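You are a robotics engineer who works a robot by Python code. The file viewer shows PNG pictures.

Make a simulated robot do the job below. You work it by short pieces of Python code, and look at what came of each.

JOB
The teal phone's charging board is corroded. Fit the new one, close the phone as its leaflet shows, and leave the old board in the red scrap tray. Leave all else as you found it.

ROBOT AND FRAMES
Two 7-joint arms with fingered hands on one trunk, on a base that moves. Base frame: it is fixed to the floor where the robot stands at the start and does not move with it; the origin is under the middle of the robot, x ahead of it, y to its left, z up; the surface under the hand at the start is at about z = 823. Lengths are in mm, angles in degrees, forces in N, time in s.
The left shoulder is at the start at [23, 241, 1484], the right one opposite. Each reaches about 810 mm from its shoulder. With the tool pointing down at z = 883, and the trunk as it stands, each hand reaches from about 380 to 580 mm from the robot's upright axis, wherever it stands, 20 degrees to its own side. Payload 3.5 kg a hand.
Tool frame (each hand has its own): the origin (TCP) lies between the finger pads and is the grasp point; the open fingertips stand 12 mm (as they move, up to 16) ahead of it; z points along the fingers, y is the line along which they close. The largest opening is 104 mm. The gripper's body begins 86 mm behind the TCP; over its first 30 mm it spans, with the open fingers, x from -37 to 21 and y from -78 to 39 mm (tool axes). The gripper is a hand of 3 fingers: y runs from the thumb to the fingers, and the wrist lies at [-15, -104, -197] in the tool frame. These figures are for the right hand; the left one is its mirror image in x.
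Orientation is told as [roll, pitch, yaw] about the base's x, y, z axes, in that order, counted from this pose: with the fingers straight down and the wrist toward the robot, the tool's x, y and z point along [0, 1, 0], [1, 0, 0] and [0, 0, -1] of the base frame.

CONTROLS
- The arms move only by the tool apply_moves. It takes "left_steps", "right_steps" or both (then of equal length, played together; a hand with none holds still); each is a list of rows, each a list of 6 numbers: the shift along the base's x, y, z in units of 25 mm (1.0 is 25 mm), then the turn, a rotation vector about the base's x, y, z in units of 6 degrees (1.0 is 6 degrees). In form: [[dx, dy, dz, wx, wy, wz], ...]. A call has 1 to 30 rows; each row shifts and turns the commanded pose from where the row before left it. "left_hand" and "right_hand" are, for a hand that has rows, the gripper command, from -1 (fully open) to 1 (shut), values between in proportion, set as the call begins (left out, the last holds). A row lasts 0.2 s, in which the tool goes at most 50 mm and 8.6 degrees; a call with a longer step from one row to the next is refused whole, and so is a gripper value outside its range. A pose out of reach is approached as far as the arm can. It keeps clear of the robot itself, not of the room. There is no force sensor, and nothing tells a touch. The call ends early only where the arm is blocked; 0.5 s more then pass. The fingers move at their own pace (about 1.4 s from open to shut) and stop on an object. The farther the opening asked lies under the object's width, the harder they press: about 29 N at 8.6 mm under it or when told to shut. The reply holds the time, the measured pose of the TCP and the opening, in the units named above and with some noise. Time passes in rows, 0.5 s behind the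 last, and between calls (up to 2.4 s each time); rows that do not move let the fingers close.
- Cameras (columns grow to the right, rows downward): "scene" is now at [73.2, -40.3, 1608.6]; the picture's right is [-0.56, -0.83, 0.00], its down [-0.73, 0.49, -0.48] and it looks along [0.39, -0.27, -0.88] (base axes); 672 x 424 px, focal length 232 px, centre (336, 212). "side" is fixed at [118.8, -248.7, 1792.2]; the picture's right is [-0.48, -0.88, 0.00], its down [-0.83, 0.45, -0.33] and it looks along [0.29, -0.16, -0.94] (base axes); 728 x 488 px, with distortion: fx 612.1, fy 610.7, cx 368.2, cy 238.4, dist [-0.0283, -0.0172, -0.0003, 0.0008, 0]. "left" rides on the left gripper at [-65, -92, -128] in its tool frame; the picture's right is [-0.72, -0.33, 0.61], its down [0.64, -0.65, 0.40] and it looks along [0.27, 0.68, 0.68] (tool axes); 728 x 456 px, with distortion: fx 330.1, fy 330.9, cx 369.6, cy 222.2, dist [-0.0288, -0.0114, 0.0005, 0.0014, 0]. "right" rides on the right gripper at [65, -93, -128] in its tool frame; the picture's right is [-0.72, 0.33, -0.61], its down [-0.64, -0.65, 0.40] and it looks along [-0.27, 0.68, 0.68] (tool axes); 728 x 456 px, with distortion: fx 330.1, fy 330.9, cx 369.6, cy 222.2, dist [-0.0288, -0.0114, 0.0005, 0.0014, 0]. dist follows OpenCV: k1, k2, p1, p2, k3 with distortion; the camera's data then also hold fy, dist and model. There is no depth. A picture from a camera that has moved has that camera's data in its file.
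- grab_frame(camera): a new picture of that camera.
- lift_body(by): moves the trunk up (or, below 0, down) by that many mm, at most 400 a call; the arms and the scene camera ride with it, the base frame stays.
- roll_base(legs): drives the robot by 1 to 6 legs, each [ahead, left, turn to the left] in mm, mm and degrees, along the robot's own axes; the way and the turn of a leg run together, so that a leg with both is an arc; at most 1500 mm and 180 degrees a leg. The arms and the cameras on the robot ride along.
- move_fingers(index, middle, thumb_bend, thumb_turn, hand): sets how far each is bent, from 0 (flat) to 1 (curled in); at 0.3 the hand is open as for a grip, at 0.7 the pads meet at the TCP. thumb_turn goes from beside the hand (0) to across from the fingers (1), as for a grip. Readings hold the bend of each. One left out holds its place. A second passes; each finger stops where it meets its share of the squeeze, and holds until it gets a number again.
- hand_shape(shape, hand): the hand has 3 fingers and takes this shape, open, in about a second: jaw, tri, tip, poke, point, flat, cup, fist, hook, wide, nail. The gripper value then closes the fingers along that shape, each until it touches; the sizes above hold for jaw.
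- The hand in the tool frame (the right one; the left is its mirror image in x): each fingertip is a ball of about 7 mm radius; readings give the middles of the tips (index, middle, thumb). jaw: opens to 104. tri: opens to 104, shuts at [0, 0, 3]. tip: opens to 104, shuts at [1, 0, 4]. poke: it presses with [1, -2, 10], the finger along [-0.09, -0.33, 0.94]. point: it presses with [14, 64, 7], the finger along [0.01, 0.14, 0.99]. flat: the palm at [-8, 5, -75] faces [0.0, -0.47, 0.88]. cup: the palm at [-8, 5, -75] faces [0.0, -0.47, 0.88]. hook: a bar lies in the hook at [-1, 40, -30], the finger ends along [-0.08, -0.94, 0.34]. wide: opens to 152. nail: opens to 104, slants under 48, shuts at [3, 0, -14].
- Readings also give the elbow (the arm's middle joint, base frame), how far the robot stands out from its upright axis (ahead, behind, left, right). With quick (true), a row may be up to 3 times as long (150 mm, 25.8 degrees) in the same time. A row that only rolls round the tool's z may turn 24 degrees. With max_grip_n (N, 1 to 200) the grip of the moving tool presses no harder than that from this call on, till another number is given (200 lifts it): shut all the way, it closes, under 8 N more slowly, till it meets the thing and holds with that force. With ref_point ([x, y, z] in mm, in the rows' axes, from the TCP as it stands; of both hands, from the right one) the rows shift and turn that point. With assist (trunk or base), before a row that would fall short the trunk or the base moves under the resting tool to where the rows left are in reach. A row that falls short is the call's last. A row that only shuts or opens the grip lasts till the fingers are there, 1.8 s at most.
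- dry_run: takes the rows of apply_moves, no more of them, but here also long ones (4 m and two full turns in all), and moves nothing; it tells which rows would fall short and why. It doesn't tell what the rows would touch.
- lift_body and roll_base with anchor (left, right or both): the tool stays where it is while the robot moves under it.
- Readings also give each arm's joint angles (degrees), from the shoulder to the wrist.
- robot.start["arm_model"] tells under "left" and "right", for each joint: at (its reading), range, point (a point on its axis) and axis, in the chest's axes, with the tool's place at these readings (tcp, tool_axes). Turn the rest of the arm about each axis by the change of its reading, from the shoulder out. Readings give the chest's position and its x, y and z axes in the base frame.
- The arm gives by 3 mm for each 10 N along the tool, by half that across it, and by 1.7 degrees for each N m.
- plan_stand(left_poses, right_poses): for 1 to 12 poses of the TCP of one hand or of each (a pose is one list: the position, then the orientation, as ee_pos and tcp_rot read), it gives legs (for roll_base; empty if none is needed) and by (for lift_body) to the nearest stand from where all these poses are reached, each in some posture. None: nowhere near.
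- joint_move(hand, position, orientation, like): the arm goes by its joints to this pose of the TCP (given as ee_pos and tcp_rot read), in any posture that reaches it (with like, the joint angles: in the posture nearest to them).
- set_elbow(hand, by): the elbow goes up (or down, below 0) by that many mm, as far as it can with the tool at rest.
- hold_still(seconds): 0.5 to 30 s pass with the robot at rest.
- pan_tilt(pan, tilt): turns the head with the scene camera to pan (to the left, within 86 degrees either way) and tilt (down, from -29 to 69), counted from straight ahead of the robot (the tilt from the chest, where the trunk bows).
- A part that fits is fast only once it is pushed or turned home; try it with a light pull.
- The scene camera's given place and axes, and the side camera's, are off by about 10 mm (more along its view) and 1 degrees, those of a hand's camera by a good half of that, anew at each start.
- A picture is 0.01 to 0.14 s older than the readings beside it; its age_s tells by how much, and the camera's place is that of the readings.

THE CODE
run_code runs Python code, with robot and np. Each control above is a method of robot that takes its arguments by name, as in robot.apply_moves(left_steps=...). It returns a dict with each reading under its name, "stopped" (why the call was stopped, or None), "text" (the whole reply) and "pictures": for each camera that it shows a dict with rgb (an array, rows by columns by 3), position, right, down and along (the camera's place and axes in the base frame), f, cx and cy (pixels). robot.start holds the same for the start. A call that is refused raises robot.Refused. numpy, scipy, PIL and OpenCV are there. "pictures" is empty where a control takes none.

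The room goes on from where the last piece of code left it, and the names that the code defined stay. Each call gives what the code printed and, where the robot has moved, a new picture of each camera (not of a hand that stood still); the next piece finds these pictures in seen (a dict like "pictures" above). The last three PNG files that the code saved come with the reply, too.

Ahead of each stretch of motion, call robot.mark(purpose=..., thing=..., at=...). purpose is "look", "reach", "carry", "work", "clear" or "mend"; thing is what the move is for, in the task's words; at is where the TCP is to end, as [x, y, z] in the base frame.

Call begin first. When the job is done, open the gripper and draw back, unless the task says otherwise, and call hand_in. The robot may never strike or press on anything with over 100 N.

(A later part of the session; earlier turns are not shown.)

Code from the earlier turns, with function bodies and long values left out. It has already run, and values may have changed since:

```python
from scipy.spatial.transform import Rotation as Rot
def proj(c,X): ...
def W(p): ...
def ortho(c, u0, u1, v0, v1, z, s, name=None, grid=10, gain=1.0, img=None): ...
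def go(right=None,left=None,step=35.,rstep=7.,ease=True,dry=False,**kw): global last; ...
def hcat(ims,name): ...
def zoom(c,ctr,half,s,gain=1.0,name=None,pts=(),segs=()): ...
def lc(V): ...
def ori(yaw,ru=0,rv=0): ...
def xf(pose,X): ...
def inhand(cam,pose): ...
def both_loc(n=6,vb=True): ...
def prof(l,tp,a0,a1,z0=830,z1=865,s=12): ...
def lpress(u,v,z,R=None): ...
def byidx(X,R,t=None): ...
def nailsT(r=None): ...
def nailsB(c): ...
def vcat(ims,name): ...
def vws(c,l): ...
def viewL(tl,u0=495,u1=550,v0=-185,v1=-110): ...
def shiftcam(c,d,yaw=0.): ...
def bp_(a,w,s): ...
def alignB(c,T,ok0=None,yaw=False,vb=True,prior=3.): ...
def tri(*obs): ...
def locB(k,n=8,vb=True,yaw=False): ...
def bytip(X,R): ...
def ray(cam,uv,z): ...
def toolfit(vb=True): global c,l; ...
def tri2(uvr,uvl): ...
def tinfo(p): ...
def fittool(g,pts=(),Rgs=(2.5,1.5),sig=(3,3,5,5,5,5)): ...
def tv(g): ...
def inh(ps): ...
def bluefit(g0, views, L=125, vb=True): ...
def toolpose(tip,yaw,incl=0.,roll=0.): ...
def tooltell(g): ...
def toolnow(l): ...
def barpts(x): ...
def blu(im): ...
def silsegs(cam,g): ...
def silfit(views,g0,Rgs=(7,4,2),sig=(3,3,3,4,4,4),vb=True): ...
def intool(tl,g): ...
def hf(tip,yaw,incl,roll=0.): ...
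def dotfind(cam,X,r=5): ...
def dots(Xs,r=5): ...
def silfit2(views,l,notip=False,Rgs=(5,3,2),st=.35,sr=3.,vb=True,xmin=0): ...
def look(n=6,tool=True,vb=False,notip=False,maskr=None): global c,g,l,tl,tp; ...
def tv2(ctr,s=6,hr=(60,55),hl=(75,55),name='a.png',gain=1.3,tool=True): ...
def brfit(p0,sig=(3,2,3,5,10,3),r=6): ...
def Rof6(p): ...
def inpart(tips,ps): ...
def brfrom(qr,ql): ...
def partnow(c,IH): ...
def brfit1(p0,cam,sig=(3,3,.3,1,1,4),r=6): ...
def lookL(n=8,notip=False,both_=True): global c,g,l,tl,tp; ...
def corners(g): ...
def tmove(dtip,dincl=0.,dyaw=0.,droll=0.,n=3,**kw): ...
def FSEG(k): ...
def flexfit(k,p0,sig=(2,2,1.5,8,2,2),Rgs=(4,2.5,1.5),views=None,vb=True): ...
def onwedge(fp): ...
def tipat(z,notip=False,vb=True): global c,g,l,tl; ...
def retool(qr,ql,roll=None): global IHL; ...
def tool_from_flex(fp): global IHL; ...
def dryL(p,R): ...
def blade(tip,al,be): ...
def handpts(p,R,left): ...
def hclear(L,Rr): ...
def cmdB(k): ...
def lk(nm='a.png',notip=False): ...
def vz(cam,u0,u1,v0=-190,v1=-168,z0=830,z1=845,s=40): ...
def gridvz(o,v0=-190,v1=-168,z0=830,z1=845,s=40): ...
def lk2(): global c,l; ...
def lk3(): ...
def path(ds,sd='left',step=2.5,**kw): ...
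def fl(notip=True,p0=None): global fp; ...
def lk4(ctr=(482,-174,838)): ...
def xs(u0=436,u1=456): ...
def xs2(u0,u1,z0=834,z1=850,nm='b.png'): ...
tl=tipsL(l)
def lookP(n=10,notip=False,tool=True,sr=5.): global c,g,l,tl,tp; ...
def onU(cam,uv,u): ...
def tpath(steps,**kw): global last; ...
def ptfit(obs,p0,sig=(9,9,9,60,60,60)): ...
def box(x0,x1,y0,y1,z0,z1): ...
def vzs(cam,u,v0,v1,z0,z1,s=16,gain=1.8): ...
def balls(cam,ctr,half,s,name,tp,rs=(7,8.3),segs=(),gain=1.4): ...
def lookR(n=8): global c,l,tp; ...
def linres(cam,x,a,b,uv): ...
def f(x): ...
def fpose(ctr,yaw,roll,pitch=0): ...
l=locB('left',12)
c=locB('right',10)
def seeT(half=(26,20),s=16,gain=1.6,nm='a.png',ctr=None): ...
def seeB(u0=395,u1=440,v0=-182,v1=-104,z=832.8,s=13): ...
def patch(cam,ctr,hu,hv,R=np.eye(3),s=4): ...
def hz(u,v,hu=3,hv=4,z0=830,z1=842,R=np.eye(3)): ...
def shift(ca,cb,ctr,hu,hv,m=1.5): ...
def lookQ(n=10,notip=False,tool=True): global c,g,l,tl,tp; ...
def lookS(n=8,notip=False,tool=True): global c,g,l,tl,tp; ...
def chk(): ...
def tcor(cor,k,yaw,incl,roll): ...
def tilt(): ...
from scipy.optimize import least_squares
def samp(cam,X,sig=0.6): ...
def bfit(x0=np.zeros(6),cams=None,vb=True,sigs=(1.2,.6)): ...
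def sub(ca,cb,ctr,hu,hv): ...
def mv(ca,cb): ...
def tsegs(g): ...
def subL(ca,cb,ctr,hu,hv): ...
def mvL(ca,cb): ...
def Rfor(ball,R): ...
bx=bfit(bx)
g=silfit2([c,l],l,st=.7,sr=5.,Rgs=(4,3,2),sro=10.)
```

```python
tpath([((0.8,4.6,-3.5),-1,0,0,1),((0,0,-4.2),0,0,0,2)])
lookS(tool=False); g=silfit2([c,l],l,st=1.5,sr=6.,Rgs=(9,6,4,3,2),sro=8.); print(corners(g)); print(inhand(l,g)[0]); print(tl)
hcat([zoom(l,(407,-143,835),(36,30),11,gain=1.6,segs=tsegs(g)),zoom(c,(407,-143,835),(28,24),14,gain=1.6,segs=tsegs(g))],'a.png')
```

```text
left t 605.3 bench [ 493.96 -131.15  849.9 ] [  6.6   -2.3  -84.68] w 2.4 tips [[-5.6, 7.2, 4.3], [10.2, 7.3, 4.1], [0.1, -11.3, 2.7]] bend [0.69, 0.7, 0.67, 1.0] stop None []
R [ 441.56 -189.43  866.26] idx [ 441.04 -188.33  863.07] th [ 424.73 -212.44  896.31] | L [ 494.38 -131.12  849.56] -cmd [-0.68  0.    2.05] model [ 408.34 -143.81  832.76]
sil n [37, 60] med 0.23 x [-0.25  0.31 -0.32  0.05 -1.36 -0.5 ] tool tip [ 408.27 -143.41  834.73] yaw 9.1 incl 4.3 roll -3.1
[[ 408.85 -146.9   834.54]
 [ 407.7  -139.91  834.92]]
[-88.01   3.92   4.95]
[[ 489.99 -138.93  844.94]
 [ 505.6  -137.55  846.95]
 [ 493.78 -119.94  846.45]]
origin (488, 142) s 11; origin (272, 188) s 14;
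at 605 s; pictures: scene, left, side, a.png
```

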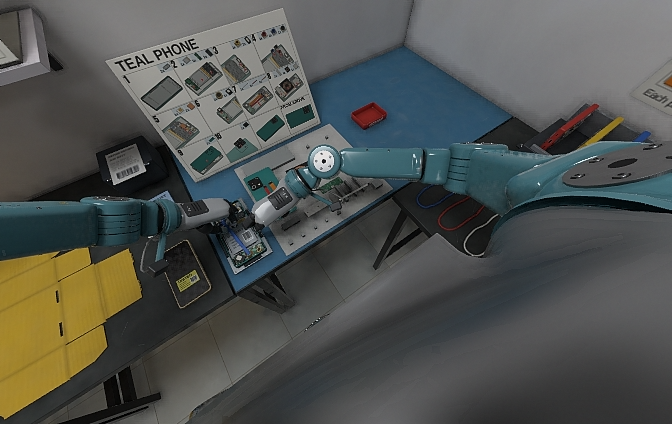

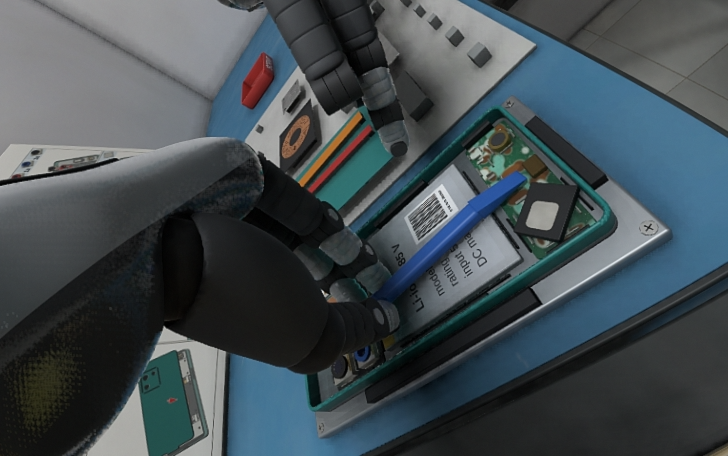

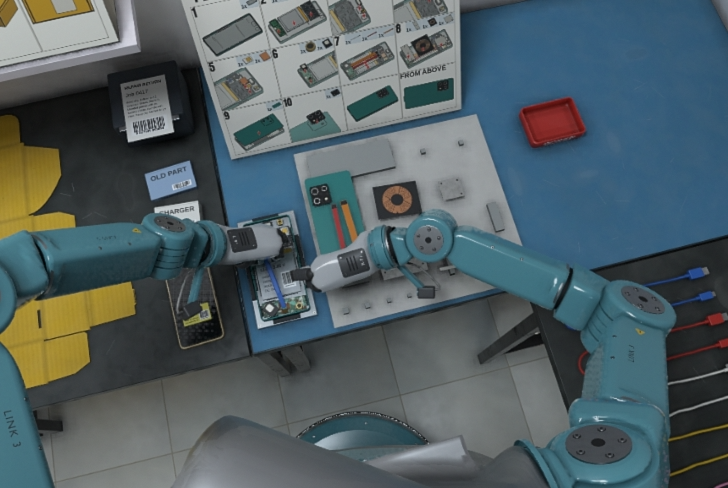

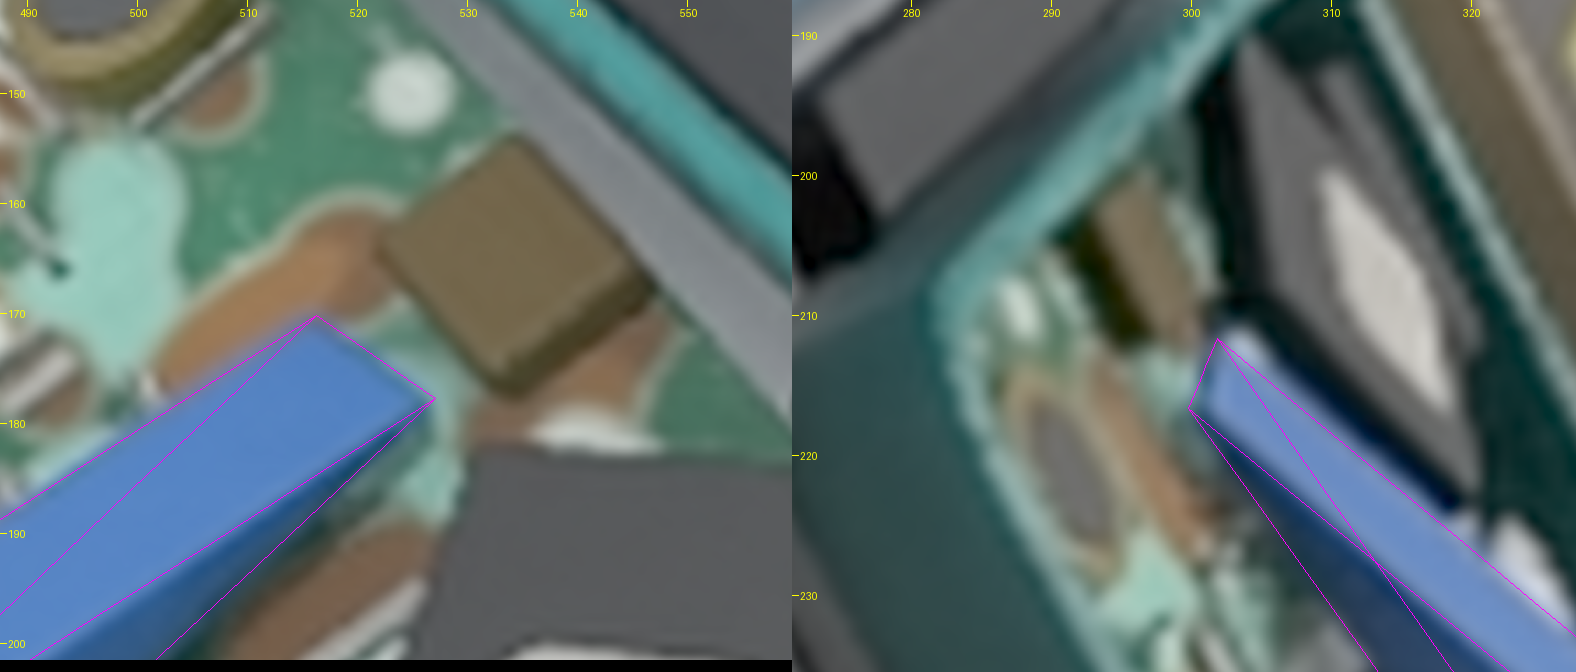

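```python
IHL=inhand(l,g)
tpath([((-2.5,-0.5,0.5),1.2,0,0,2),((-2.6,0,0.3),0,0,0,3)])
lookS(tool=False); g=silfit2([c,l],l,st=1.5,sr=6.,Rgs=(9,6,4,3,2),sro=8.); print(corners(g)); print(inhand(l,g)[0]); bx=bfit(bx,sigs=(2.,1.2,.6))
hcat([zoom(l,(410,-143,835),(60,50),7,gain=1.6,segs=tsegs(g)),zoom(c,(410,-143,835),(35,30),12,gain=1.6,segs=tsegs(g))],'a.png')
```

```text
left t 606.5 bench [ 491.53 -132.51  850.7 ] [  7.8   -2.   -84.68] w 2.4 tips [[-5.6, 7.2, 4.3], [10.2, 7.3, 4.1], [0.1, -11.3, 2.7]] bend [0.69, 0.7, 0.67, 1.0] stop None []
R [ 441.97 -189.5   866.25] idx [ 441.45 -188.4   863.06] th [ 425.15 -212.5   896.3 ] | L [ 491.38 -132.35  851.97] -cmd [ 1.75 -0.67  1.83] model [ 405.63 -144.79  835.33]
sil n [35, 57] med 0.23 x [-0.78 -0.41  0.7  -5.01  1.26 -0.29] tool tip [ 406.4  -143.29  834.14] yaw 8.8 incl 6.7 roll -8.2
[[ 406.99 -146.75  833.63]
 [ 405.8  -139.83  834.64]]
[-87.27   2.45   6.2 ]
board d [-0.41 -0.78 -0.06] yaw,roll,pitch [-2.   0.1 -0.4] rms 0.58
corners NL,FL,FR,NR [[400.3, -108.7, 832.6], [424.3, -109.5, 832.8], [421.8, -179.5, 832.7], [397.8, -178.6, 832.5]] far edge mid [[ 423.2 -138.5  832.7]]
origin (456, 134) s 7; origin (267, 186) s 12;
at 607 s; pictures: scene, left, side, a.png
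```

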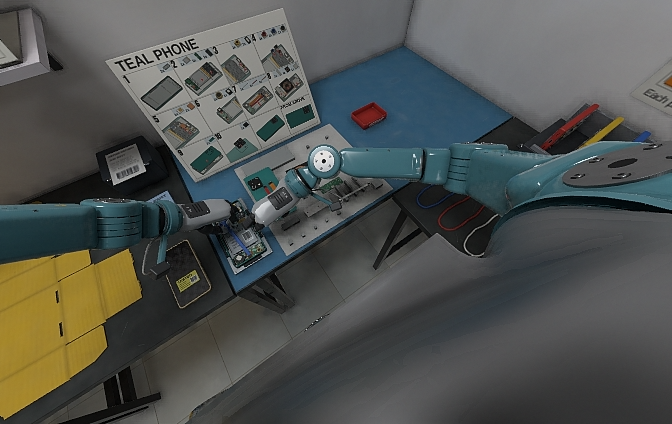

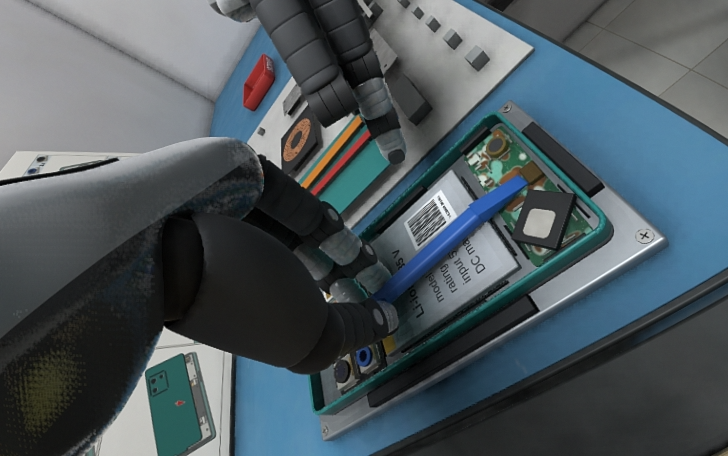

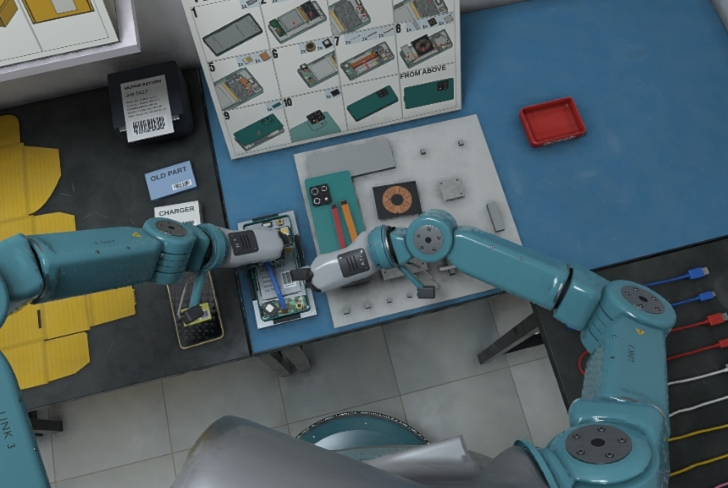

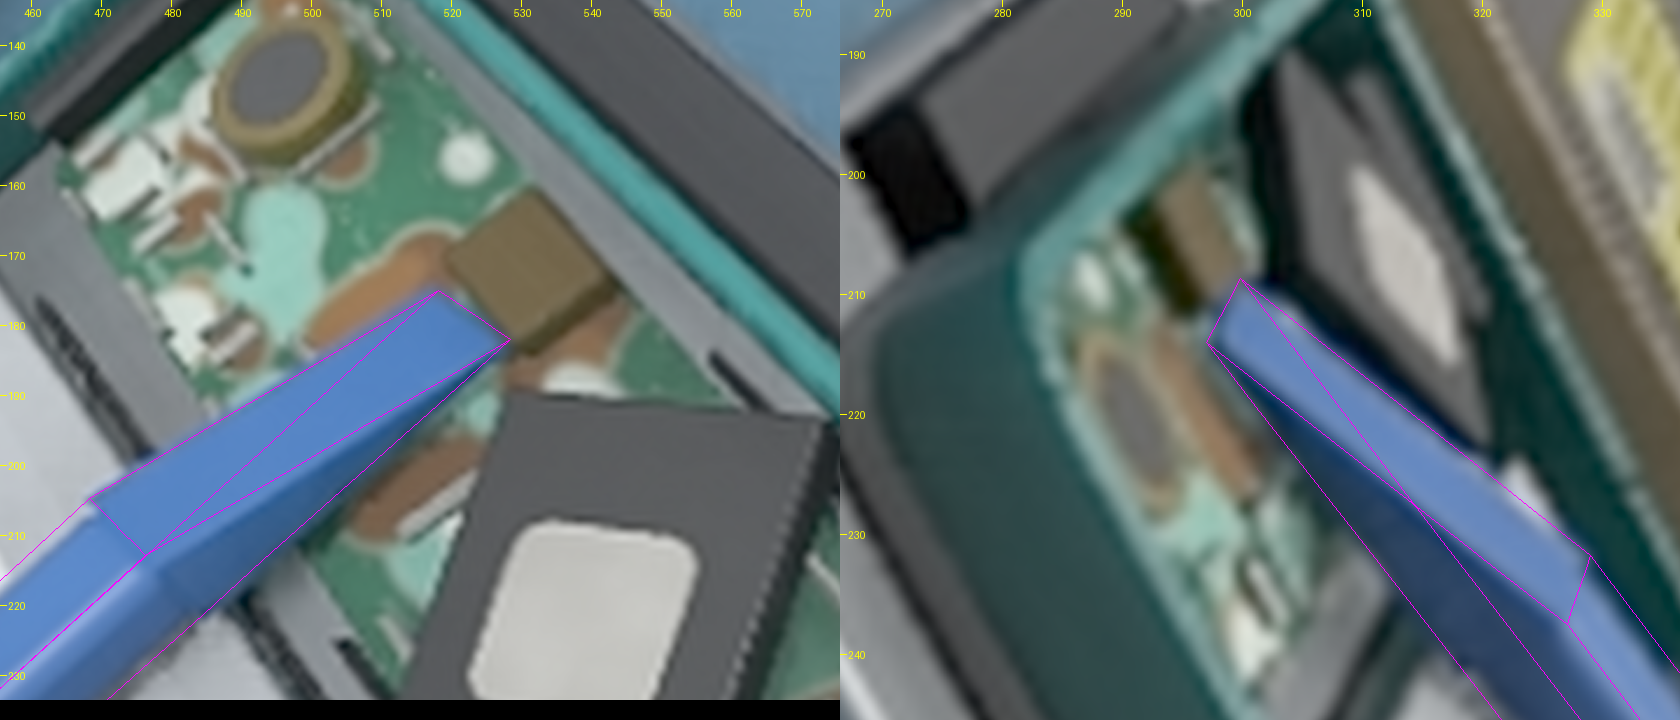

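```python
IHL=inhand(l,g)
tpath([((-1.0,0,4.5),0,0,0,4)])
lookS(tool=False); g=silfit2([c,l],l,st=1.5,sr=6.,Rgs=(9,6,4,3,2),sro=8.); print(corners(g)); print(inhand(l,g)[0]); bx=bfit(bx,sigs=(2.,1.2,.6))
hcat([zoom(l,(410,-143,835),(60,50),7,gain=1.6,segs=tsegs(g)),zoom(c,(410,-143,835),(35,30),12,gain=1.6,segs=tsegs(g))],'a.png')
```

```text
left t 607.5 bench [ 491.32 -132.88  855.2 ] [  7.8   -2.3  -84.88] w 2.4 tips [[-5.6, 7.2, 4.3], [10.2, 7.3, 4.1], [0.1, -11.3, 2.7]] bend [0.69, 0.7, 0.67, 1.0] stop None []
R [ 442.01 -189.45  866.23] idx [ 441.49 -188.34  863.04] th [ 425.19 -212.45  896.28] | L [ 490.38 -132.08  855.8 ] -cmd [ 1.75 -0.41  1.16] model [ 405.4  -142.99  837.92]
sil n [32, 59] med 0.29 x [-0.23  0.27  0.01  0.2   2.29  0.35] tool tip [ 406.34 -143.16  834.13] yaw 8.8 incl 9.0 roll -7.9
[[ 406.96 -146.62  833.64]
 [ 405.73 -139.7   834.62]]
[-86.87   2.57  10.09]
board d [-0.51 -0.79 -0.05] yaw,roll,pitch [-2.   0.1 -0.4] rms 0.58
corners NL,FL,FR,NR [[400.1, -108.7, 832.6], [424.1, -109.5, 832.8], [421.7, -179.5, 832.7], [397.7, -178.7, 832.5]] far edge mid [[ 423.1 -138.5  832.7]]
origin (457, 138) s 7; origin (267, 186) s 12;
at 608 s; pictures: scene, left, side, a.png
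```

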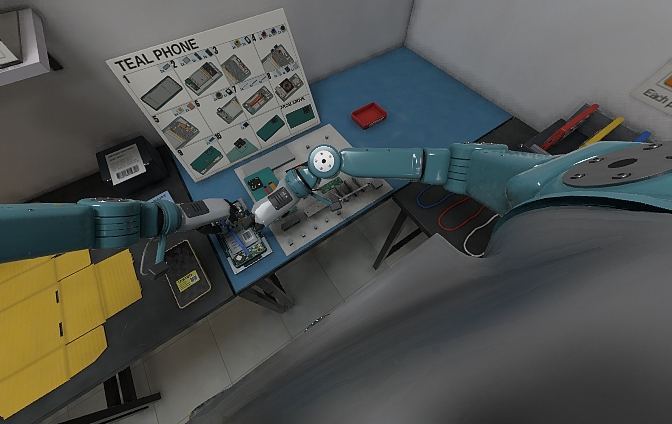

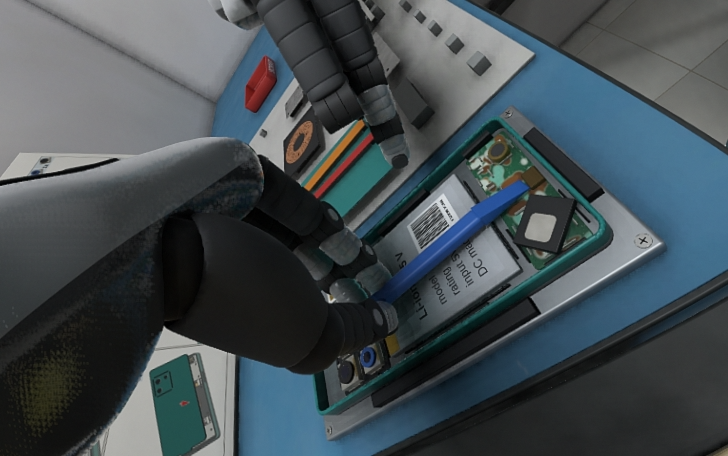

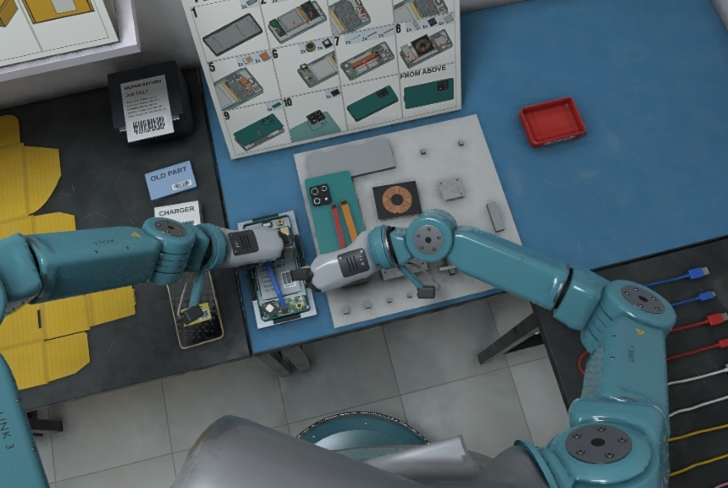

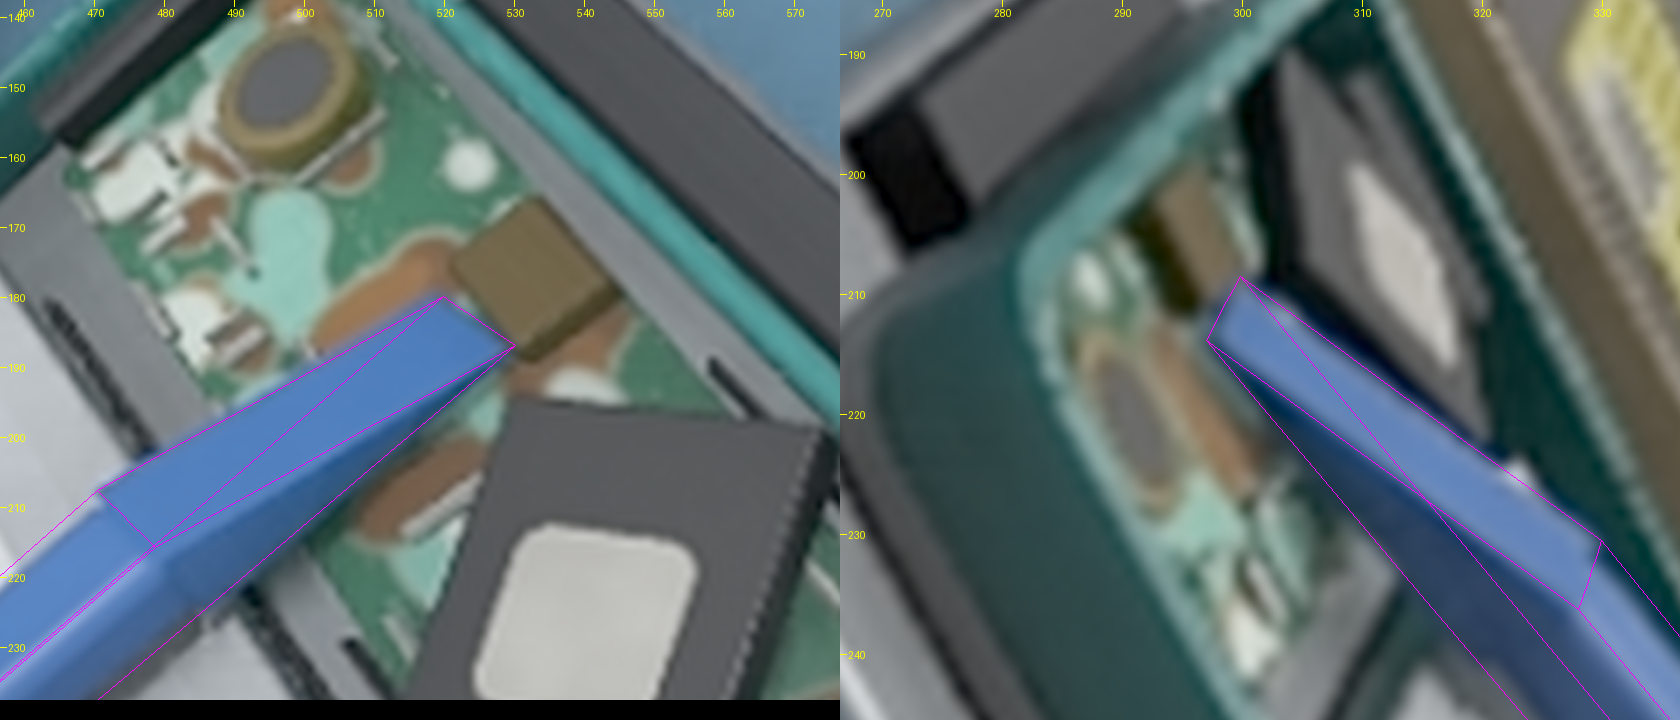

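```python
hcat([zoom(l,(410,-121,836),(48,48),9,gain=2.0),zoom(c,(410,-121,836),(26,30),14,gain=2.2)],'a.png')
ortho(l,392,432,-150,-102,837.3,24,name='b.png',grid=5,gain=2.0)
```

```text
origin (498, 175) s 9; origin (284, 176) s 14;
at 608 s; pictures: a.png, b.png
```

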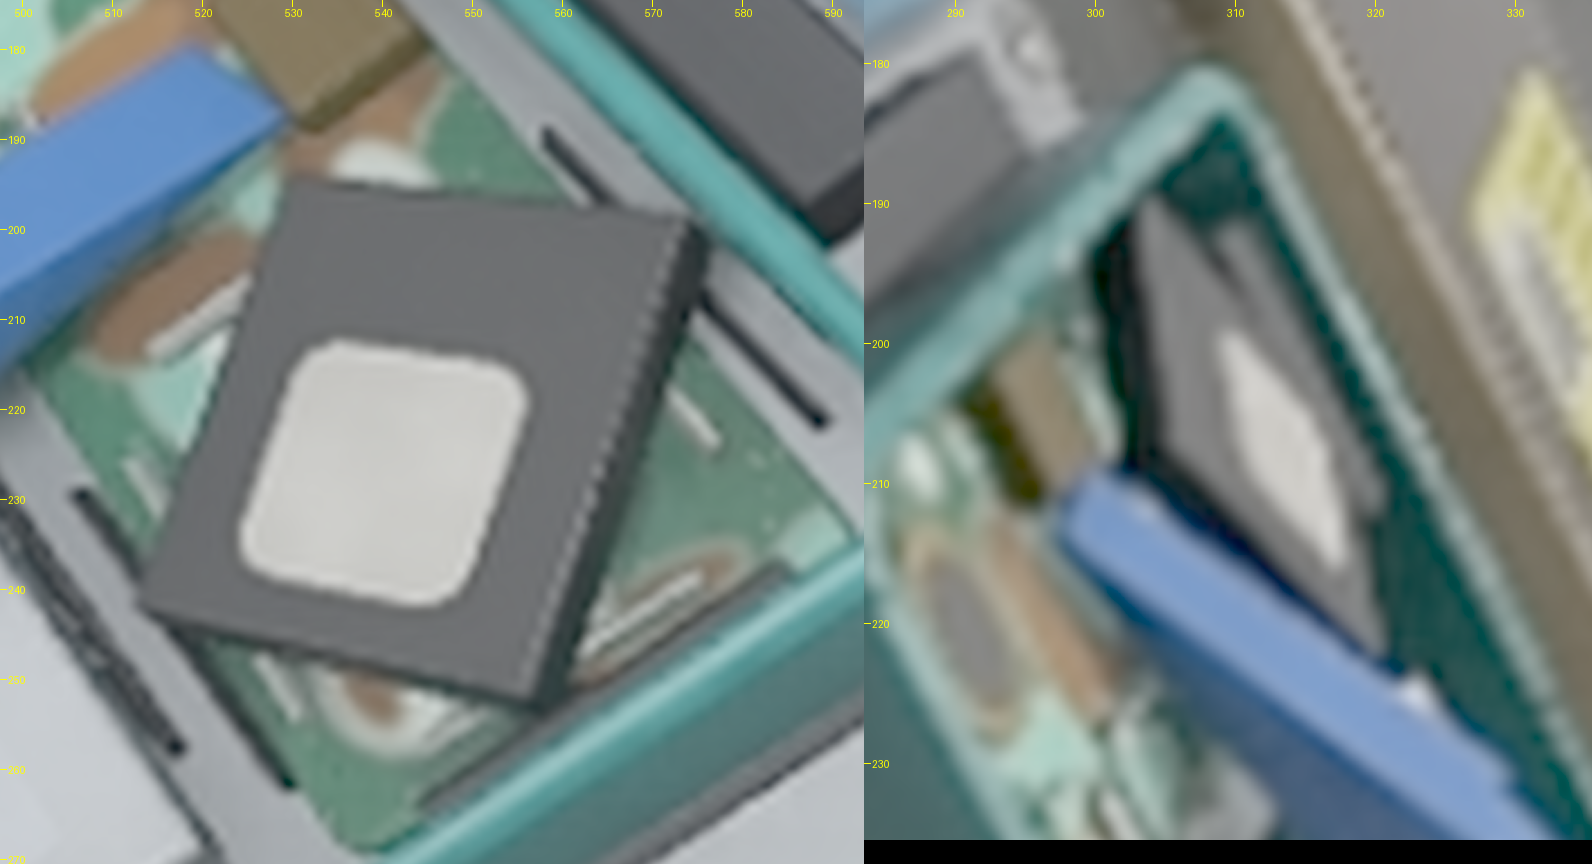

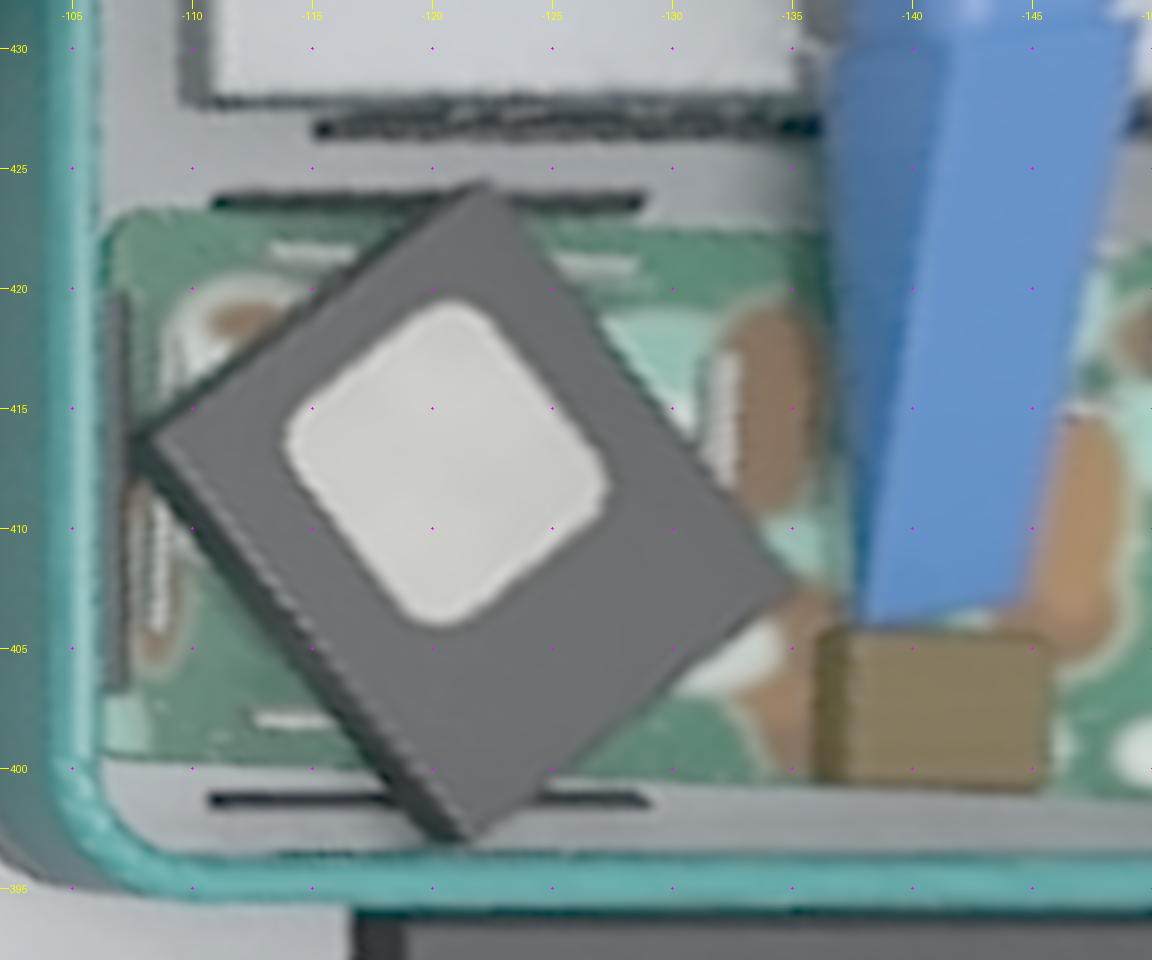

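```python
for nm,qr,ql in (('right',(304.3,207.8),(529.7,194.3)),('near',(303.2,189.0),(574.2,198.7)),('far',(320.7,221.9),(513.1,241.2)),('padnear',(309.3,198.8),(555.2,215.8)),('padfar',(317.3,216),(524.3,237.3)),('padright',(309.6,207),(531.5,212.6))):
    print(nm,tri2(qr,ql))
print(ray(l,(556.9,252.1),837.3))
# 4-corner pose from the left picture alone (18 x 22 rectangle)
qs=np.array([(529.7,194.3),(574.2,198.7),(556.9,252.1),(513.1,241.2)])
def fsp(x):
    X=xf(fpose(x[:3],x[3],x[4],x[5]),[(9,-11,0),(-9,-11,0),(-9,11,0),(9,11,0)])
    return np.r_[(proj(l,W(X))-qs).ravel(),(proj(c,W(X[[0,3]]))-[(304.3,207.8),(320.7,221.9)]).ravel()]
r=least_squares(fsp,[411,-121,837,-40,0,0]); print(r.x.round(1),r.fun.round(1)); print(xf(fpose(r.x[:3],*r.x[3:]),[(9,-11,0),(-9,-11,0),(-9,11,0),(9,11,0)]).round(1))
vcat([ortho(l,392,432,-182,-102,832.7,18,grid=5,gain=2.0)],'b.png')
```

```text
right (array([ 407.41, -135.74,  836.31]), [0.28, 0.28])
near (array([ 396.97, -121.51,  837.35]), [0.14, 0.14])
far (array([ 423.86, -122.  ,  837.77]), [0.19, 0.19])
padnear (array([ 405.55, -120.24,  837.63]), [0.21, 0.21])
padfar (array([ 419.33, -120.75,  837.21]), [0.37, 0.37])
padright (array([ 410.6 , -127.5 ,  837.38]), [1.06, 1.06])
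[ 413.56 -108.2   837.3 ]
[ 410.5 -122.   837.1  -51.2    3.     1. ] [ 0.2 -0.3  1.4 -0.8  0.1 -0.4 -1.   1.1  0.3  0.5  0.3  1.4]
[[ 407.5 -135.9  836.3]
 [ 396.3 -121.8  836.6]
 [ 413.4 -108.1  837.8]
 [ 424.7 -122.1  837.5]]
at 608 s; pictures: b.png
```

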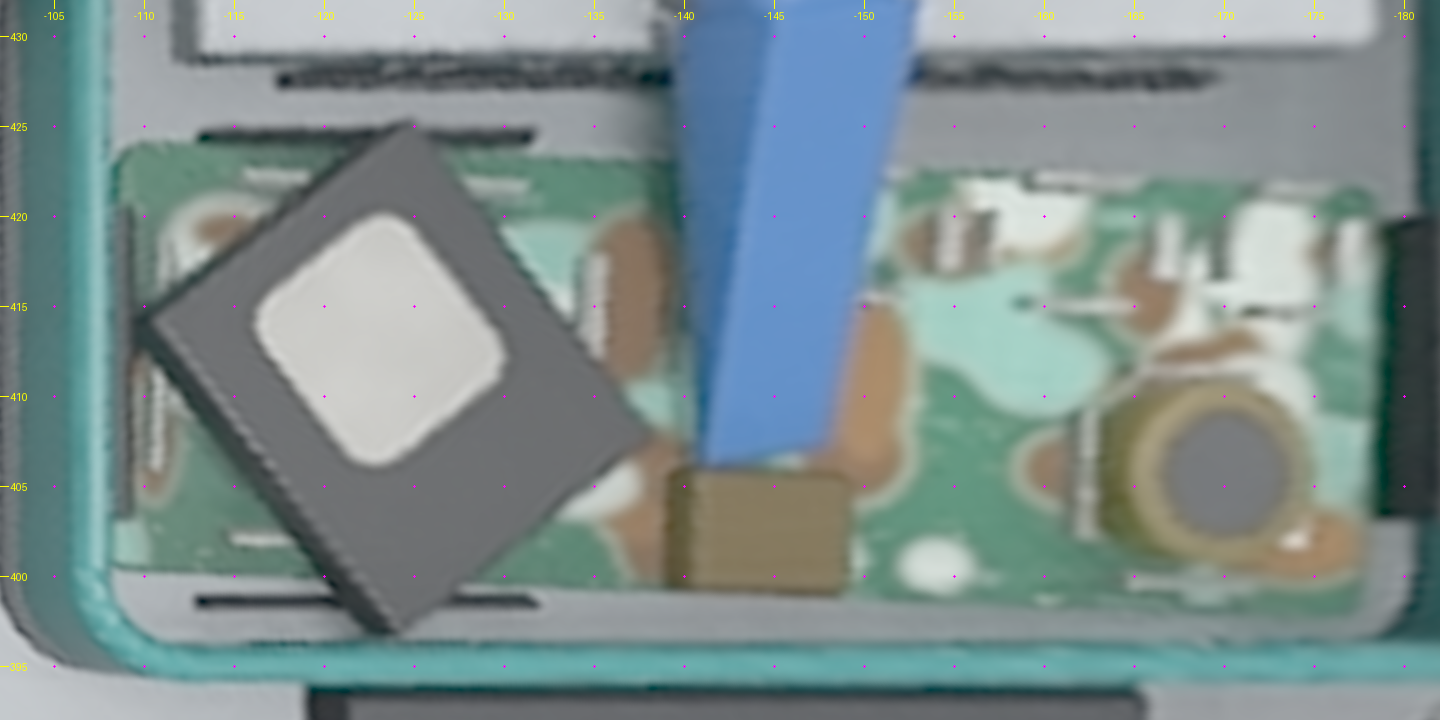

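```python
IHL=inhand(l,g); print(g[:3],IHL[0])
for ty,inc in ((-2,9),(-6,9),(-6,14),(-6,18)):
    Lp=hf(g[:3],ty,inc,0); print(ty,inc,Lp[0],hclear(Lp,cmdB('right')),[hclear(Lp,Rfor((429,-168,843.5),ori(*o)))[0] for o in ((100,30,-18),(105,35,-22),(105,38,-25))])
hcat([ortho(l,395,428,-184,-166,832.7,28,grid=2,gain=2.2),ortho(l,395,428,-136,-103,832.7,28,grid=2,gain=2.2)],'a.png')
```

```text
[ 406.34 -143.16  834.13] [-86.87   2.57  10.09]
-2 9 [ 491.   -146.91  855.92] (np.float64(13.0), (np.int64(1), np.int64(1)), array([ 482., -174.,  901.]), array([ 421., -183.,  915.])) [np.float64(24.0), np.float64(29.0), np.float64(32.0)]
-6 9 [ 490.53 -152.81  855.92] (np.float64(11.0), (np.int64(1), np.int64(1)), array([ 480., -179.,  901.]), array([ 421., -183.,  915.])) [np.float64(23.0), np.float64(28.0), np.float64(30.0)]
-6 14 [ 488.32 -152.57  863.22] (np.float64(4.0), (np.int64(1), np.int64(1)), array([ 474., -178.,  907.]), array([ 421., -183.,  915.])) [np.float64(18.0), np.float64(23.0), np.float64(25.0)]
-6 18 [ 486.1  -152.34  868.9 ] (np.float64(-2.0), (np.int64(1), np.int64(1)), array([ 468., -178.,  912.]), array([ 421., -183.,  915.])) [np.float64(14.0), np.float64(19.0), np.float64(21.0)]
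at 608 s; pictures: a.png
```

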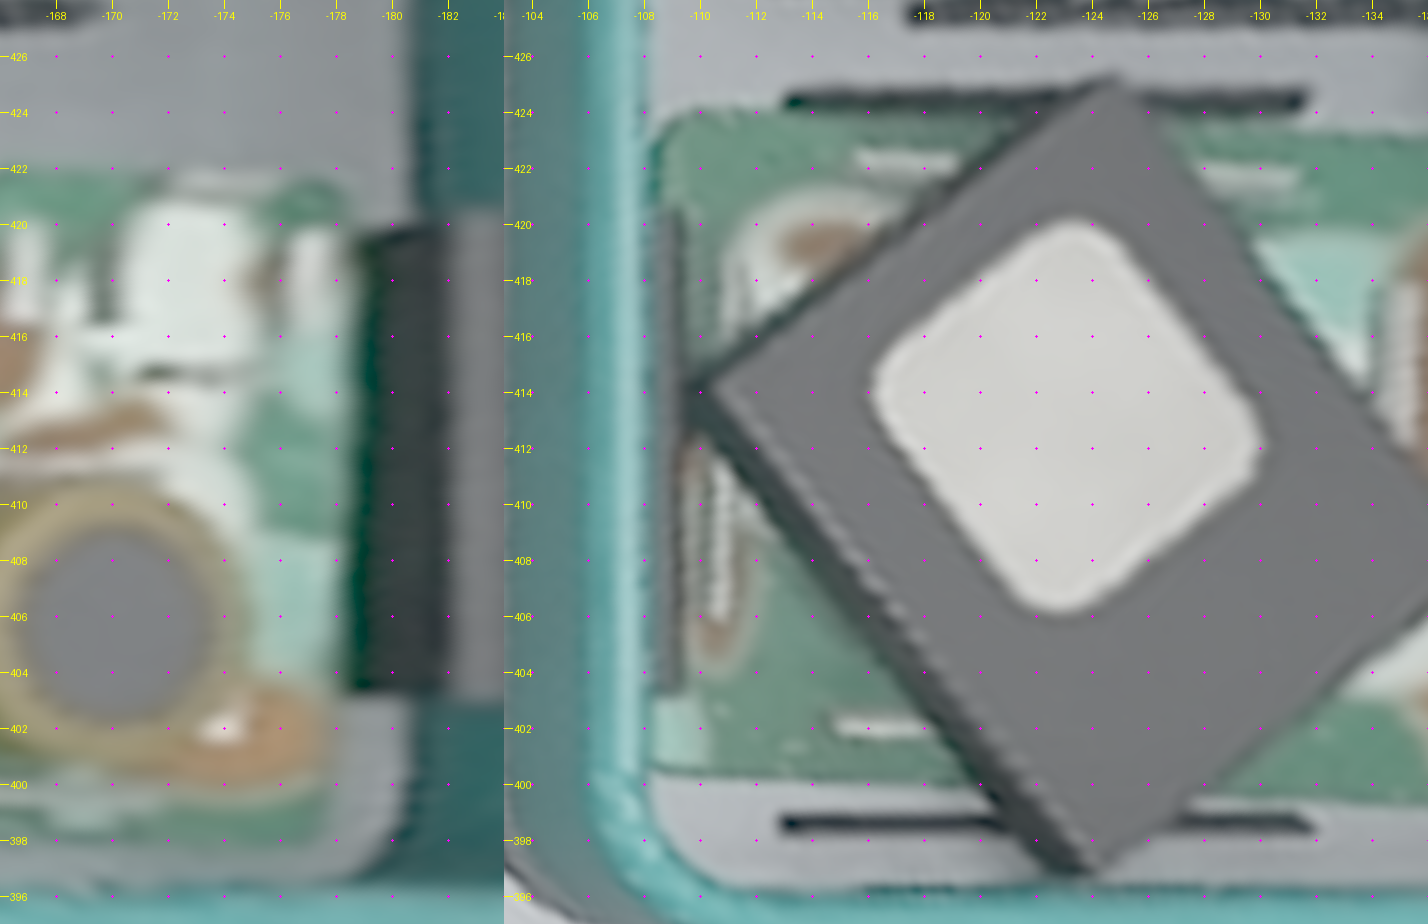

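```python
RP=ori(103,33,-21)
Rs=Rfor((432,-187,858),RP)
p,R=cmdB('left'); tip=p+R@IHL[0]; T=R@IHL[1]
Lw=[]
for k in (1/3,2/3,1):
    dR=(Rot.from_rotvec([0,0,np.radians(-15*k)])*Rot.from_rotvec(np.radians(7*k)*T[:,0])).as_matrix(); Rk=dR@R
    Lw.append((tip+np.array([-0.4,0.3,0])*k-Rk@IHL[0],Rk))
print([hclear(a,Rs)[0] for a in Lw])
go(right=[Rs],left=Lw,step=5,rstep=3,ease=False)
lookS(tool=False); g=silfit2([c,l],l,st=1.5,sr=6.,Rgs=(9,6,4,3,2),sro=8.); print(corners(g)); print(inhand(l,g)[0]); bx=bfit(bx,sigs=(2.,1.2,.6))
hcat([zoom(l,(410,-143,835),(60,50),7,gain=1.6,segs=tsegs(g)),zoom(c,(410,-143,835),(35,30),12,gain=1.6,segs=tsegs(g))],'a.png')
```

```text
[np.float64(25.0), np.float64(22.0), np.float64(19.0)]
right t 609.2 bench [ 435.22 -185.16  858.8 ] [-30.2  -26.3  110.42] w 0.2 tips [[1.6, -0.3, 3.0], [-9.5, -3.3, -47.6], [5.9, -2.8, -40.9]] bend [0.71, 0.93, 1.0, 1.0] stop None []
left t 609.2 bench [ 489.1  -151.88  855.3 ] [   8.5    -8.9  -100.68] w 2.4 tips [[-5.6, 7.2, 4.3], [10.2, 7.3, 4.1], [0.1, -11.3, 2.7]] bend [0.69, 0.7, 0.67, 1.0] stop None []
R [ 434.77 -186.57  859.79] idx [ 434.46 -185.36  856.62] th [ 416.56 -211.35  887.54] | L [ 490.03 -151.93  856.09] -cmd [1.7  0.6  1.29] model [ 405.93 -142.07  834.06]
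sil n [41, 60] med 0.28 x [-0.28  0.25 -0.05  3.37  0.07  0.36] tool tip [ 406.13 -143.15  833.94] yaw -5.7 incl 9.2 roll 2.3
[[ 405.76 -146.67  834.08]
 [ 406.5  -139.62  833.8 ]]
[-86.52   3.57  10.43]
board d [-0.35 -0.64  0.17] yaw,roll,pitch [-2.4 -0.2 -0.2] rms 0.95
corners NL,FL,FR,NR [[400.6, -108.5, 832.7], [424.6, -109.5, 832.8], [421.6, -179.4, 833.0], [397.6, -178.4, 832.9]] far edge mid [[ 423.3 -138.5  832.9]]
origin (456, 139) s 7; origin (281, 192) s 12;
at 609 s; pictures: scene, right, left, side, a.png
```

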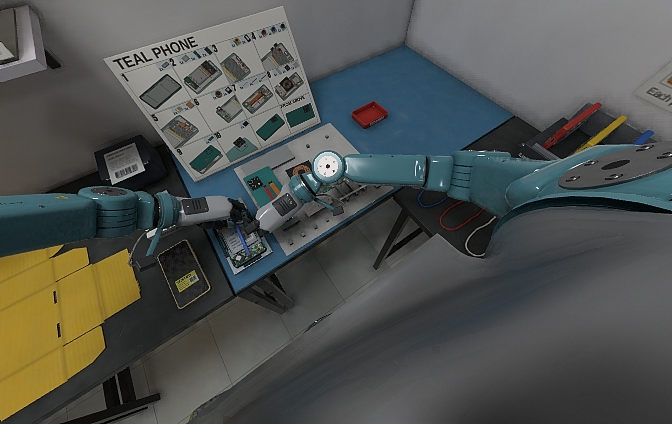

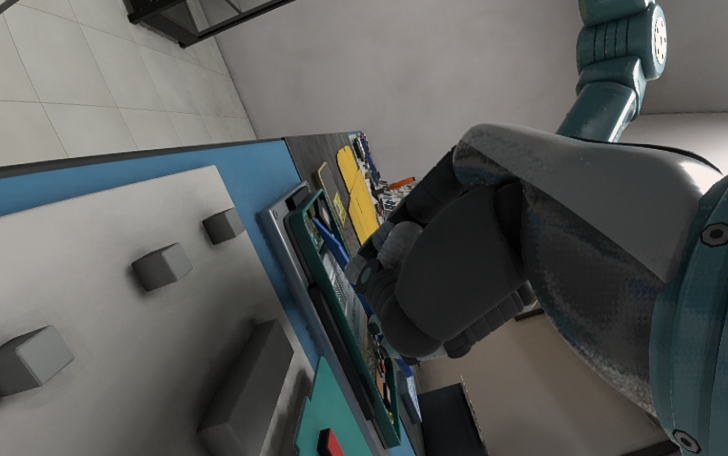

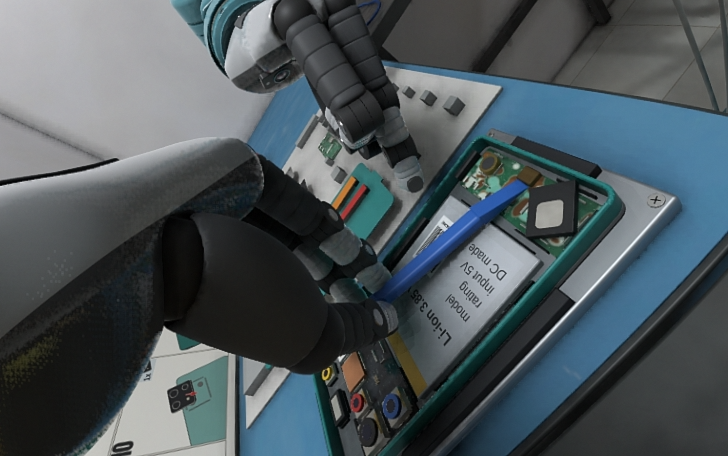

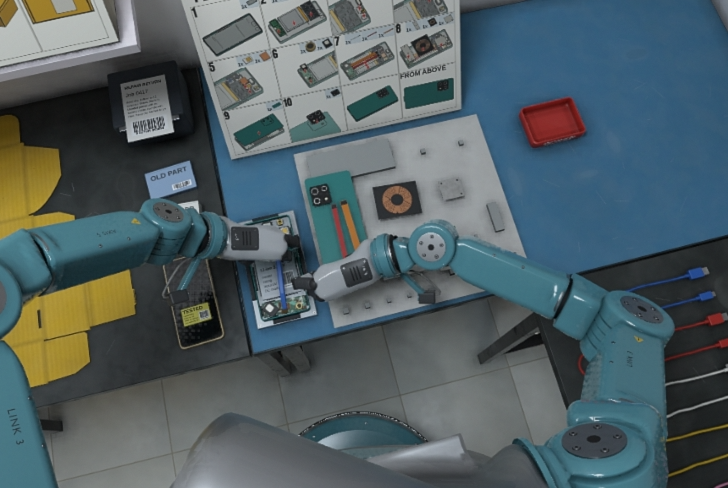

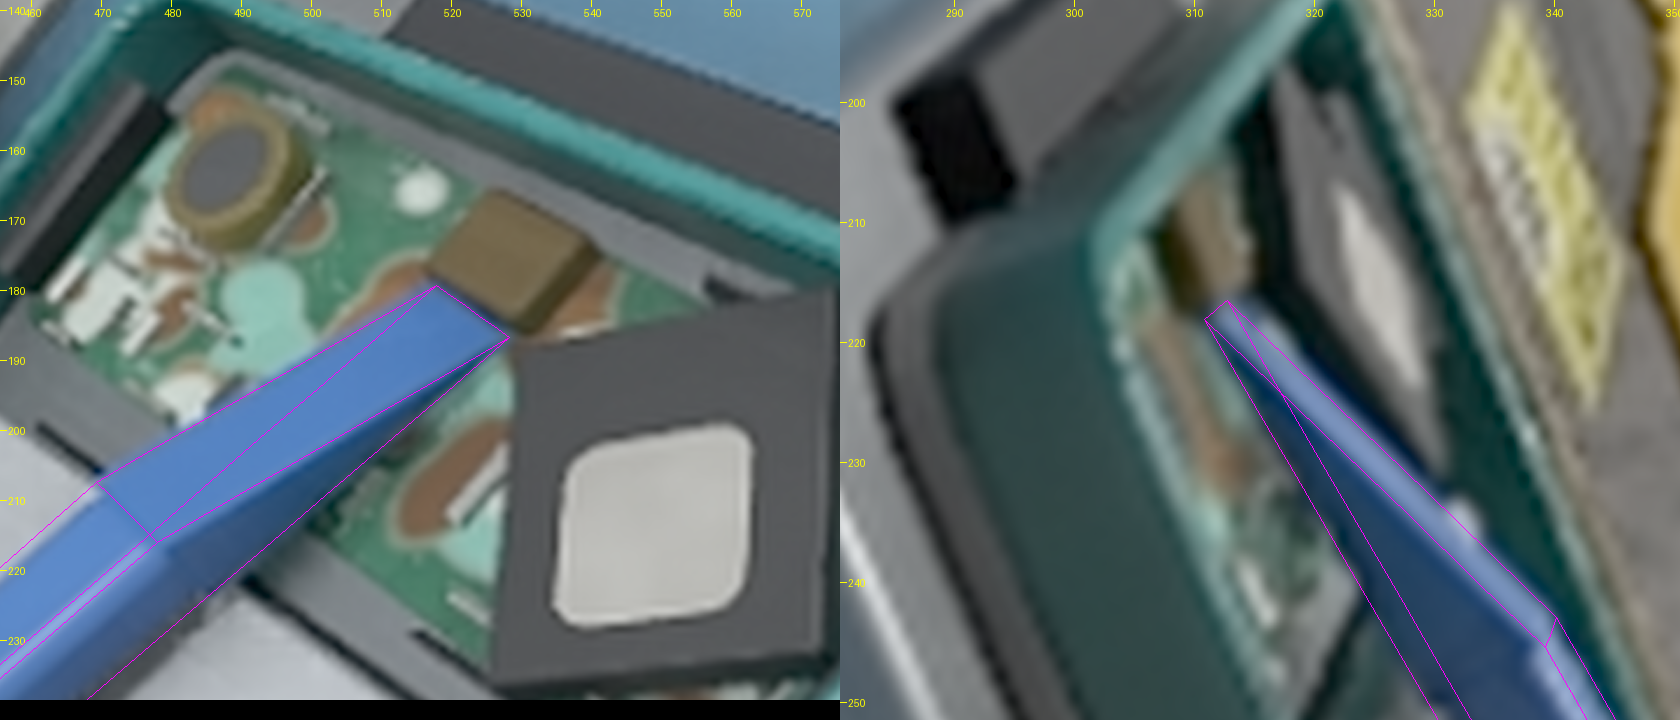

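```python
IHL=inhand(l,g)
print(hclear(hf((421,-136,833),-10,19.5),cmdB('right')))
ortho(l,404,430,-152,-122,833.9,36,name='b.png',grid=2,gain=2.0)
tpath([((4,0,0),0,0,0,1),((11,7,0.5),10,-4,-2,3)])
lookS(tool=False); IHL=inhand(l,toolpose(toolnow(l)[:3]+[-1,0,3.7],-10,16.8,0))
g=silfit2([c,l],l,st=2.,sr=6.,Rgs=(10,7,4,3,2),sro=8.); print(corners(g)); print(inhand(l,g)[0]); bx=bfit(bx,sigs=(2.,1.2,.6))
hcat([zoom(l,(418,-136,835),(50,42),8,gain=1.6,segs=tsegs(g)),zoom(c,(418,-136,835),(35,30),12,gain=1.6,segs=tsegs(g))],'a.png')
```

```text
(np.float64(20.0), (np.int64(1), np.int64(1)), array([ 478., -177.,  911.]), array([ 409., -180.,  908.]))
left t 610.4 bench [ 498.92 -151.86  870.2 ] [  18.     -6.3  -105.98] w 2.4 tips [[-5.6, 7.2, 4.3], [10.2, 7.3, 4.1], [0.1, -11.3, 2.7]] bend [0.69, 0.7, 0.67, 1.0] stop None []
R [ 434.33 -186.35  859.94] idx [ 434.02 -185.14  856.76] th [ 416.12 -211.13  887.69] | L [ 498.78 -151.36  870.97] -cmd [ 1.29 -0.56  1.34] model [ 420.59 -136.86  835.15]
sil n [31, 57] med 0.22 x [ 1.15  0.58 -1.67  1.32 -0.21 -1.24] tool tip [ 419.14 -135.35  837.23] yaw -11.3 incl 16.6 roll 0.9
[[ 418.43 -138.83  837.29]
 [ 419.85 -131.88  837.17]]
[-87.57   2.75   7.79]
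board d [-0.33 -0.39  0.18] yaw,roll,pitch [-2.6 -0.3 -0.2] rms 0.68
corners NL,FL,FR,NR [[400.7, -108.2, 832.6], [424.7, -109.3, 832.7], [421.5, -179.2, 833.1], [397.6, -178.1, 833.1]] far edge mid [[ 423.4 -138.2  832.9]]
origin (478, 136) s 8; origin (287, 201) s 12;
at 610 s; pictures: scene, left, side, b.png, a.png
```

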